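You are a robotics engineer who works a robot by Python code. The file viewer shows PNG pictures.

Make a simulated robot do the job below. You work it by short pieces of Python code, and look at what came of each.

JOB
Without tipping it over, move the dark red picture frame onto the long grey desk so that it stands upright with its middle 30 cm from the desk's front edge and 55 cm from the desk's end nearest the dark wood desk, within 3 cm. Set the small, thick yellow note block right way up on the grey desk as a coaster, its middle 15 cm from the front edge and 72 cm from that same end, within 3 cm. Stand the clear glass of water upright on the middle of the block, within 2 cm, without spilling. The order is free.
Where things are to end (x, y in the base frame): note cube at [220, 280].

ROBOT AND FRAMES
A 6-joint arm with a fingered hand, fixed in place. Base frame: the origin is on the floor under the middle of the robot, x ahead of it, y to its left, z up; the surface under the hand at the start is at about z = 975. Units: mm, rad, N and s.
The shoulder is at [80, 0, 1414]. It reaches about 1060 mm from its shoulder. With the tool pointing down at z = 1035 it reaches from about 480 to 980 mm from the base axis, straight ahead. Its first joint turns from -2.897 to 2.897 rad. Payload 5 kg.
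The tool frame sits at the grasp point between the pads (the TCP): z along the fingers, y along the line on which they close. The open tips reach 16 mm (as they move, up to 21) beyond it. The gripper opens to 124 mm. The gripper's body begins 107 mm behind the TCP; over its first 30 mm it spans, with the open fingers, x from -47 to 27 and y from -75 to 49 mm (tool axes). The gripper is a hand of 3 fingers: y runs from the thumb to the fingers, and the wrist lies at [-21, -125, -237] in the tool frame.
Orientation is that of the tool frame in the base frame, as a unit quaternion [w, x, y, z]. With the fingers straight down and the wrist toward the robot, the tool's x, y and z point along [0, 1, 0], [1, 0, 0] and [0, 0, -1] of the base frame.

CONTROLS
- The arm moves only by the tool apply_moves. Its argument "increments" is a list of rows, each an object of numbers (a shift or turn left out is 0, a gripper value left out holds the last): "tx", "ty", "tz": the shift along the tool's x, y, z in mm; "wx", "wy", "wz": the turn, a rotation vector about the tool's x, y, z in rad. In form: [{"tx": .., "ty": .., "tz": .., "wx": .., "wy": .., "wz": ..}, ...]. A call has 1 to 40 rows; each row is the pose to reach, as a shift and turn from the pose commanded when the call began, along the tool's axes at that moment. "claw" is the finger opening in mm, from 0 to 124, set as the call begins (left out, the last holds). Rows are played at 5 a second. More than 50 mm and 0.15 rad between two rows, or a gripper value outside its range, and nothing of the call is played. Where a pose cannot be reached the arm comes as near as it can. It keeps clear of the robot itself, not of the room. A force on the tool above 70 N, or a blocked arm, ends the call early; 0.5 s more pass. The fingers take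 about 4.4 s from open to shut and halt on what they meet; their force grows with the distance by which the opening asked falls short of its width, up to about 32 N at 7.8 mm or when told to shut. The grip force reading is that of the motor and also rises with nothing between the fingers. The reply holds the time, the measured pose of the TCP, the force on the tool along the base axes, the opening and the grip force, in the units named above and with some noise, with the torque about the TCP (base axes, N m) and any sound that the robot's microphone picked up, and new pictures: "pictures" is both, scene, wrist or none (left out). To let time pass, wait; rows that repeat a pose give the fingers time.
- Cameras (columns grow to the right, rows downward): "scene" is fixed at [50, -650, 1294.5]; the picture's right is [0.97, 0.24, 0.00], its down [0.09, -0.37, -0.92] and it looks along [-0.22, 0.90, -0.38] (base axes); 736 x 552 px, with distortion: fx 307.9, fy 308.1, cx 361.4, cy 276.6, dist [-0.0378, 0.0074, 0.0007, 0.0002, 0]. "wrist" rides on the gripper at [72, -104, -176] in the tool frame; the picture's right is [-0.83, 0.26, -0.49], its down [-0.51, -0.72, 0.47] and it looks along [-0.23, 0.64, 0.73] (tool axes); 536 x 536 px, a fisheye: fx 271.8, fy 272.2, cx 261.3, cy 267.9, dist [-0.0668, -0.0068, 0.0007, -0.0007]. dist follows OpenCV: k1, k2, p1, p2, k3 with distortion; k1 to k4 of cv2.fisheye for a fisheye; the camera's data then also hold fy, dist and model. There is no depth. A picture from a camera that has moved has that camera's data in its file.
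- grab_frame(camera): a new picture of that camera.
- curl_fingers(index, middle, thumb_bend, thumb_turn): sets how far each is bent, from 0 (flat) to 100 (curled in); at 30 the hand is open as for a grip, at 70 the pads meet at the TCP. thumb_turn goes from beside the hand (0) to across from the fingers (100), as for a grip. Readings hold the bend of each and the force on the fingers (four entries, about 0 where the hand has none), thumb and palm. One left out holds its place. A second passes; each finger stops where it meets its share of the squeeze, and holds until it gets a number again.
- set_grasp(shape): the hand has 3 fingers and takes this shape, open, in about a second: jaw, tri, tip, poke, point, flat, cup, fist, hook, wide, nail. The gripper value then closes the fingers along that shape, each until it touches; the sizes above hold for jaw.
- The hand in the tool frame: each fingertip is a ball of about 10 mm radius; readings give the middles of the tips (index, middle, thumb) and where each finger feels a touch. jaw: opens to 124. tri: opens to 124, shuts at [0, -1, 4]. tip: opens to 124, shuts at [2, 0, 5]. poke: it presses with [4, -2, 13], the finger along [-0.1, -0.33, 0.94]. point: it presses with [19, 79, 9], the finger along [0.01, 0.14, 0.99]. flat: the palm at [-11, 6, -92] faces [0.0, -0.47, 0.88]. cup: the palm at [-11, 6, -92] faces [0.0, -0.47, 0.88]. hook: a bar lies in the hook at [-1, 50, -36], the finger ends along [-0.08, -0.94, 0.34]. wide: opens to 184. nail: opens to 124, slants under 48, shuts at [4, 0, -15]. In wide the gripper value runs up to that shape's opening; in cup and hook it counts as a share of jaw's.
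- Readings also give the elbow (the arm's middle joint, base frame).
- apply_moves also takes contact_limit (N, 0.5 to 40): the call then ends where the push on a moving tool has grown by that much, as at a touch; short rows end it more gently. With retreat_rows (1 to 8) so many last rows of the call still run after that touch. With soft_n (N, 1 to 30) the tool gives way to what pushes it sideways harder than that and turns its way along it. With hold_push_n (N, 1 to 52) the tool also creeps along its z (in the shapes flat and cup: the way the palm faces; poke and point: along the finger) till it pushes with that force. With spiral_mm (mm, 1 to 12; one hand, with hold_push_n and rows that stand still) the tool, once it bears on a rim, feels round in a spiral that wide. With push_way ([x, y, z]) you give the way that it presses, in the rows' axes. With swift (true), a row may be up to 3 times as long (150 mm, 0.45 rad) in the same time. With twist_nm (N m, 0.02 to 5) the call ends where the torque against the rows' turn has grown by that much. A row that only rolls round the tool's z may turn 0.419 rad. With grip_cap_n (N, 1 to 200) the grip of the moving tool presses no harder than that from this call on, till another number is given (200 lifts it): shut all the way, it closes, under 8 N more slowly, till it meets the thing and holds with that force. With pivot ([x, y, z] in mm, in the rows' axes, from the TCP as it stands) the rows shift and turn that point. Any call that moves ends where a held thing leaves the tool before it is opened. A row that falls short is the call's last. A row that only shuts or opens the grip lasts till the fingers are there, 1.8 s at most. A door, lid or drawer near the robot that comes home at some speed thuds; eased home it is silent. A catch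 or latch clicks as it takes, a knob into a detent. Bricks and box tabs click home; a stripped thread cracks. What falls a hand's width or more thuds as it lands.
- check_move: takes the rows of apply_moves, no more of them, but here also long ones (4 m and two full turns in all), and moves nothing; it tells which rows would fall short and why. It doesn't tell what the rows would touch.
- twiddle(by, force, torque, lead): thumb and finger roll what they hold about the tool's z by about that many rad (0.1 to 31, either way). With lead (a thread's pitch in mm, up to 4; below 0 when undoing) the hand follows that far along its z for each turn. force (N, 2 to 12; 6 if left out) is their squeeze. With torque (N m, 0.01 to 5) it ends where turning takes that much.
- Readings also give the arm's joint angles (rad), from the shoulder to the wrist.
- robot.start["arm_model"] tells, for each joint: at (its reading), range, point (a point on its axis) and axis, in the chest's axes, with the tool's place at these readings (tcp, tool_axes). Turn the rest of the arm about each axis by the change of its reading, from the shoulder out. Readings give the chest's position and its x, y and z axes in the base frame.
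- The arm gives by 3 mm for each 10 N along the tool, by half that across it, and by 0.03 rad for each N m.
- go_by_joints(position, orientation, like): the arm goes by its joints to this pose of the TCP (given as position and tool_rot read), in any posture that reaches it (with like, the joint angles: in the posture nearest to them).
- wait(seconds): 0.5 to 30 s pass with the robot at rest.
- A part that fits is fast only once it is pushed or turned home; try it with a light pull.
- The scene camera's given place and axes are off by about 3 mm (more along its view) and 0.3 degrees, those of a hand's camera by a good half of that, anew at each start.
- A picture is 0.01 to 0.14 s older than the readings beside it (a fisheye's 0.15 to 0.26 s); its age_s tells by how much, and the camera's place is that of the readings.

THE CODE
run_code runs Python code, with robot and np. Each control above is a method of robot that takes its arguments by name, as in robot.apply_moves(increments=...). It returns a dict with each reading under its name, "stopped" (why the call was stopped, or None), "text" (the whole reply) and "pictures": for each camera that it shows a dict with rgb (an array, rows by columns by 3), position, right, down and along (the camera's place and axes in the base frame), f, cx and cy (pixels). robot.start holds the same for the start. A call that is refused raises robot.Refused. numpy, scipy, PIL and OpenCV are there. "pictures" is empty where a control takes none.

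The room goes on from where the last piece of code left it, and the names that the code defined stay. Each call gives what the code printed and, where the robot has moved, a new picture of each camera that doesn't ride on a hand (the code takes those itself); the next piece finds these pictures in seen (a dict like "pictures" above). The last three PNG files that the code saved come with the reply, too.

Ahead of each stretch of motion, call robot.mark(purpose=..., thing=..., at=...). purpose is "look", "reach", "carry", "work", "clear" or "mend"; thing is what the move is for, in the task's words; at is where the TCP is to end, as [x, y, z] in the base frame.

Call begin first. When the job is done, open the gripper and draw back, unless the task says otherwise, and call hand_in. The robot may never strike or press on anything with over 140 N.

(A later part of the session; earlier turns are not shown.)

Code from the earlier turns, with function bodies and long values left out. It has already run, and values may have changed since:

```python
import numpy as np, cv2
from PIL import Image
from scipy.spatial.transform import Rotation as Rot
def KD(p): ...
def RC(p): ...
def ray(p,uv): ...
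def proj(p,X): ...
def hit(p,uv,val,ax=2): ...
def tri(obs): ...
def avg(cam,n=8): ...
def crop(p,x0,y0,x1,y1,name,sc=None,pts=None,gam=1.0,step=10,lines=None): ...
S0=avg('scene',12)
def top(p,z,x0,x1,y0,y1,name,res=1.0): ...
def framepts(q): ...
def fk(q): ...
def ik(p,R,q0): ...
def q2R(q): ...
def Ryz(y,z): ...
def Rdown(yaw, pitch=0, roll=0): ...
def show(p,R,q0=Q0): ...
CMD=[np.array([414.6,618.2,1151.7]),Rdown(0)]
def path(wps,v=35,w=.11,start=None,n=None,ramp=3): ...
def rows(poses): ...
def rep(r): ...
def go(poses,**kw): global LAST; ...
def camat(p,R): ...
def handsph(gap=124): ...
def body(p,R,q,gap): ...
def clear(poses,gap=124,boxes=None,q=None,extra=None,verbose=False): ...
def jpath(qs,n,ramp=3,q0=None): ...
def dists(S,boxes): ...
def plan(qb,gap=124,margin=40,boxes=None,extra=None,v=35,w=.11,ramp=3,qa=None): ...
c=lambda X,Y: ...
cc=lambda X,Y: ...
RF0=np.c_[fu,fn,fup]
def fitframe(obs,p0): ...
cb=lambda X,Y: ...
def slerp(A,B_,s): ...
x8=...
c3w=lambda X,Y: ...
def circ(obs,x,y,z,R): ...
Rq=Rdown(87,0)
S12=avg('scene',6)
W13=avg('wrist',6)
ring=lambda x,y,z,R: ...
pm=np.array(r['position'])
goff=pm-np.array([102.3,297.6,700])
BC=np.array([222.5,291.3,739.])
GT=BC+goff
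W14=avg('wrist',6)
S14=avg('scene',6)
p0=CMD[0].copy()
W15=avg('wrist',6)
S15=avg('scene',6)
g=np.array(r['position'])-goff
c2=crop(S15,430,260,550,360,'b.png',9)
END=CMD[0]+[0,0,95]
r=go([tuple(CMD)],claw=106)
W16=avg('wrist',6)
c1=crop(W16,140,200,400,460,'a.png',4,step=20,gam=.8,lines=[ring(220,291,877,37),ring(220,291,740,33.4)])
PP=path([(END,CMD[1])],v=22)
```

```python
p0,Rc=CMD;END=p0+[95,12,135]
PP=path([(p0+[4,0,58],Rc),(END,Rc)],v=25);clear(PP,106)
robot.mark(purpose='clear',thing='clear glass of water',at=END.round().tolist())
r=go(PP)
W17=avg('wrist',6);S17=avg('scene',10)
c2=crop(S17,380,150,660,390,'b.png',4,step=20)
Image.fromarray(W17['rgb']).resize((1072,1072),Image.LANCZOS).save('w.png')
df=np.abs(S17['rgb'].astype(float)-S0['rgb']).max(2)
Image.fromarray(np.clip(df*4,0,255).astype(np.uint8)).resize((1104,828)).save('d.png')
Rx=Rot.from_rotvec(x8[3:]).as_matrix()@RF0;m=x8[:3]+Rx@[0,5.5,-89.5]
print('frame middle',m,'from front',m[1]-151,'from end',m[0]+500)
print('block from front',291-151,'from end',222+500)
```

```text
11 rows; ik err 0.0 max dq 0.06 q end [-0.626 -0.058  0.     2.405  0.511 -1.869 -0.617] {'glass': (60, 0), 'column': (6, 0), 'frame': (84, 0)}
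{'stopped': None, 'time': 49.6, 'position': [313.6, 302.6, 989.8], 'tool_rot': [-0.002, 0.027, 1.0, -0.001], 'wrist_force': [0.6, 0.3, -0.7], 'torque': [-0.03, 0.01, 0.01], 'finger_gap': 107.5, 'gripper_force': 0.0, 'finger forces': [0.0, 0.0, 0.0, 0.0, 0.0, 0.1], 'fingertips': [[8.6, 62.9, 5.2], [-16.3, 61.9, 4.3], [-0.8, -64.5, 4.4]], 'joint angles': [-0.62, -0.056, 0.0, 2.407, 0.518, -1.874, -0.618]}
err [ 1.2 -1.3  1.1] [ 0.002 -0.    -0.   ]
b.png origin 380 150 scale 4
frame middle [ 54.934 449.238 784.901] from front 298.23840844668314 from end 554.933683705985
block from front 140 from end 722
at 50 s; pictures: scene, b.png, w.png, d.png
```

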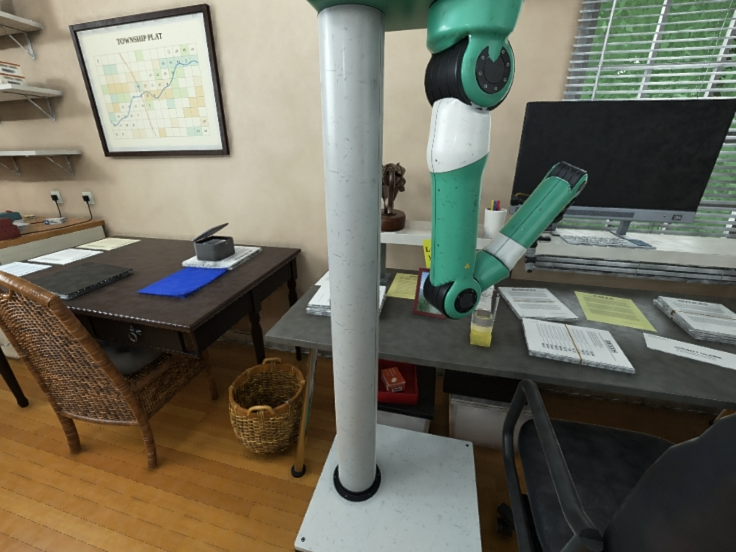

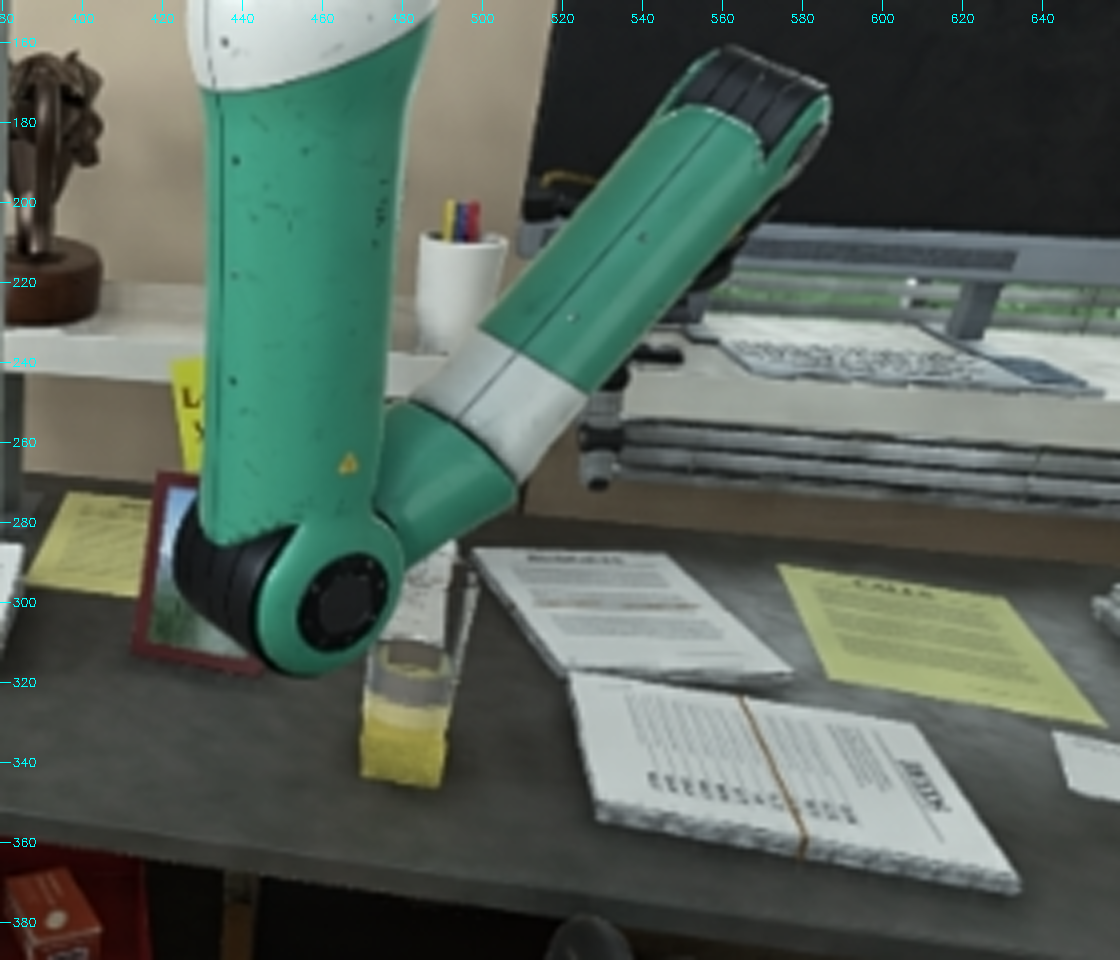

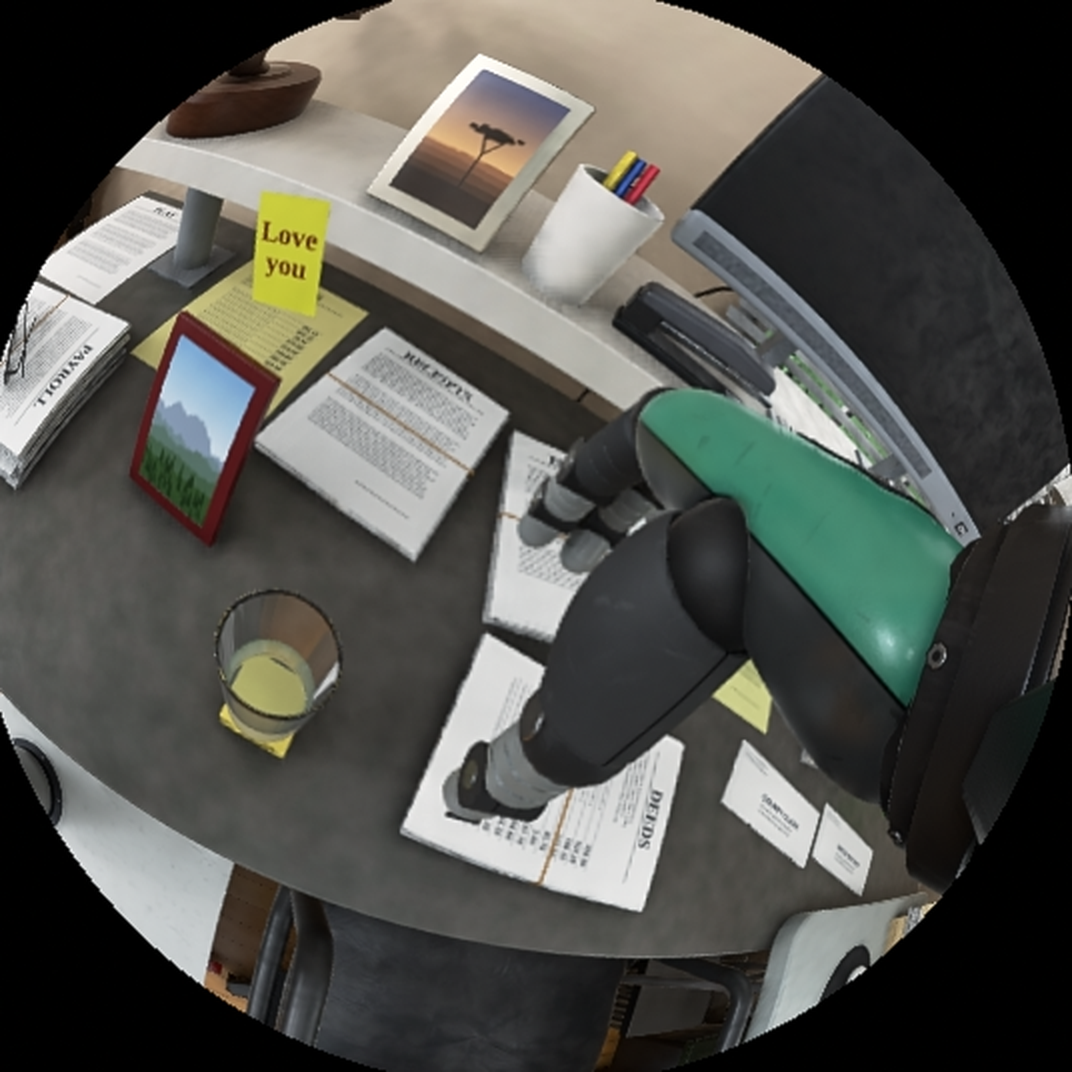

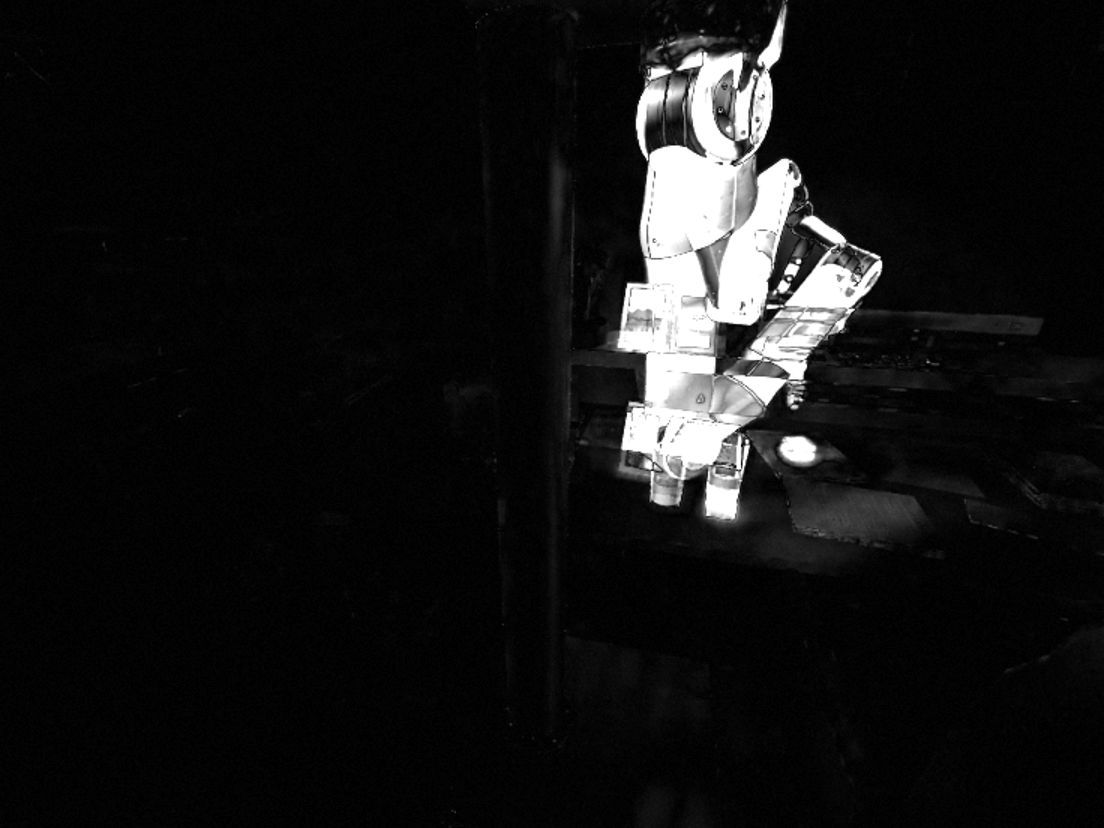

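Request:
hand_in()

```text
Handed in.
```

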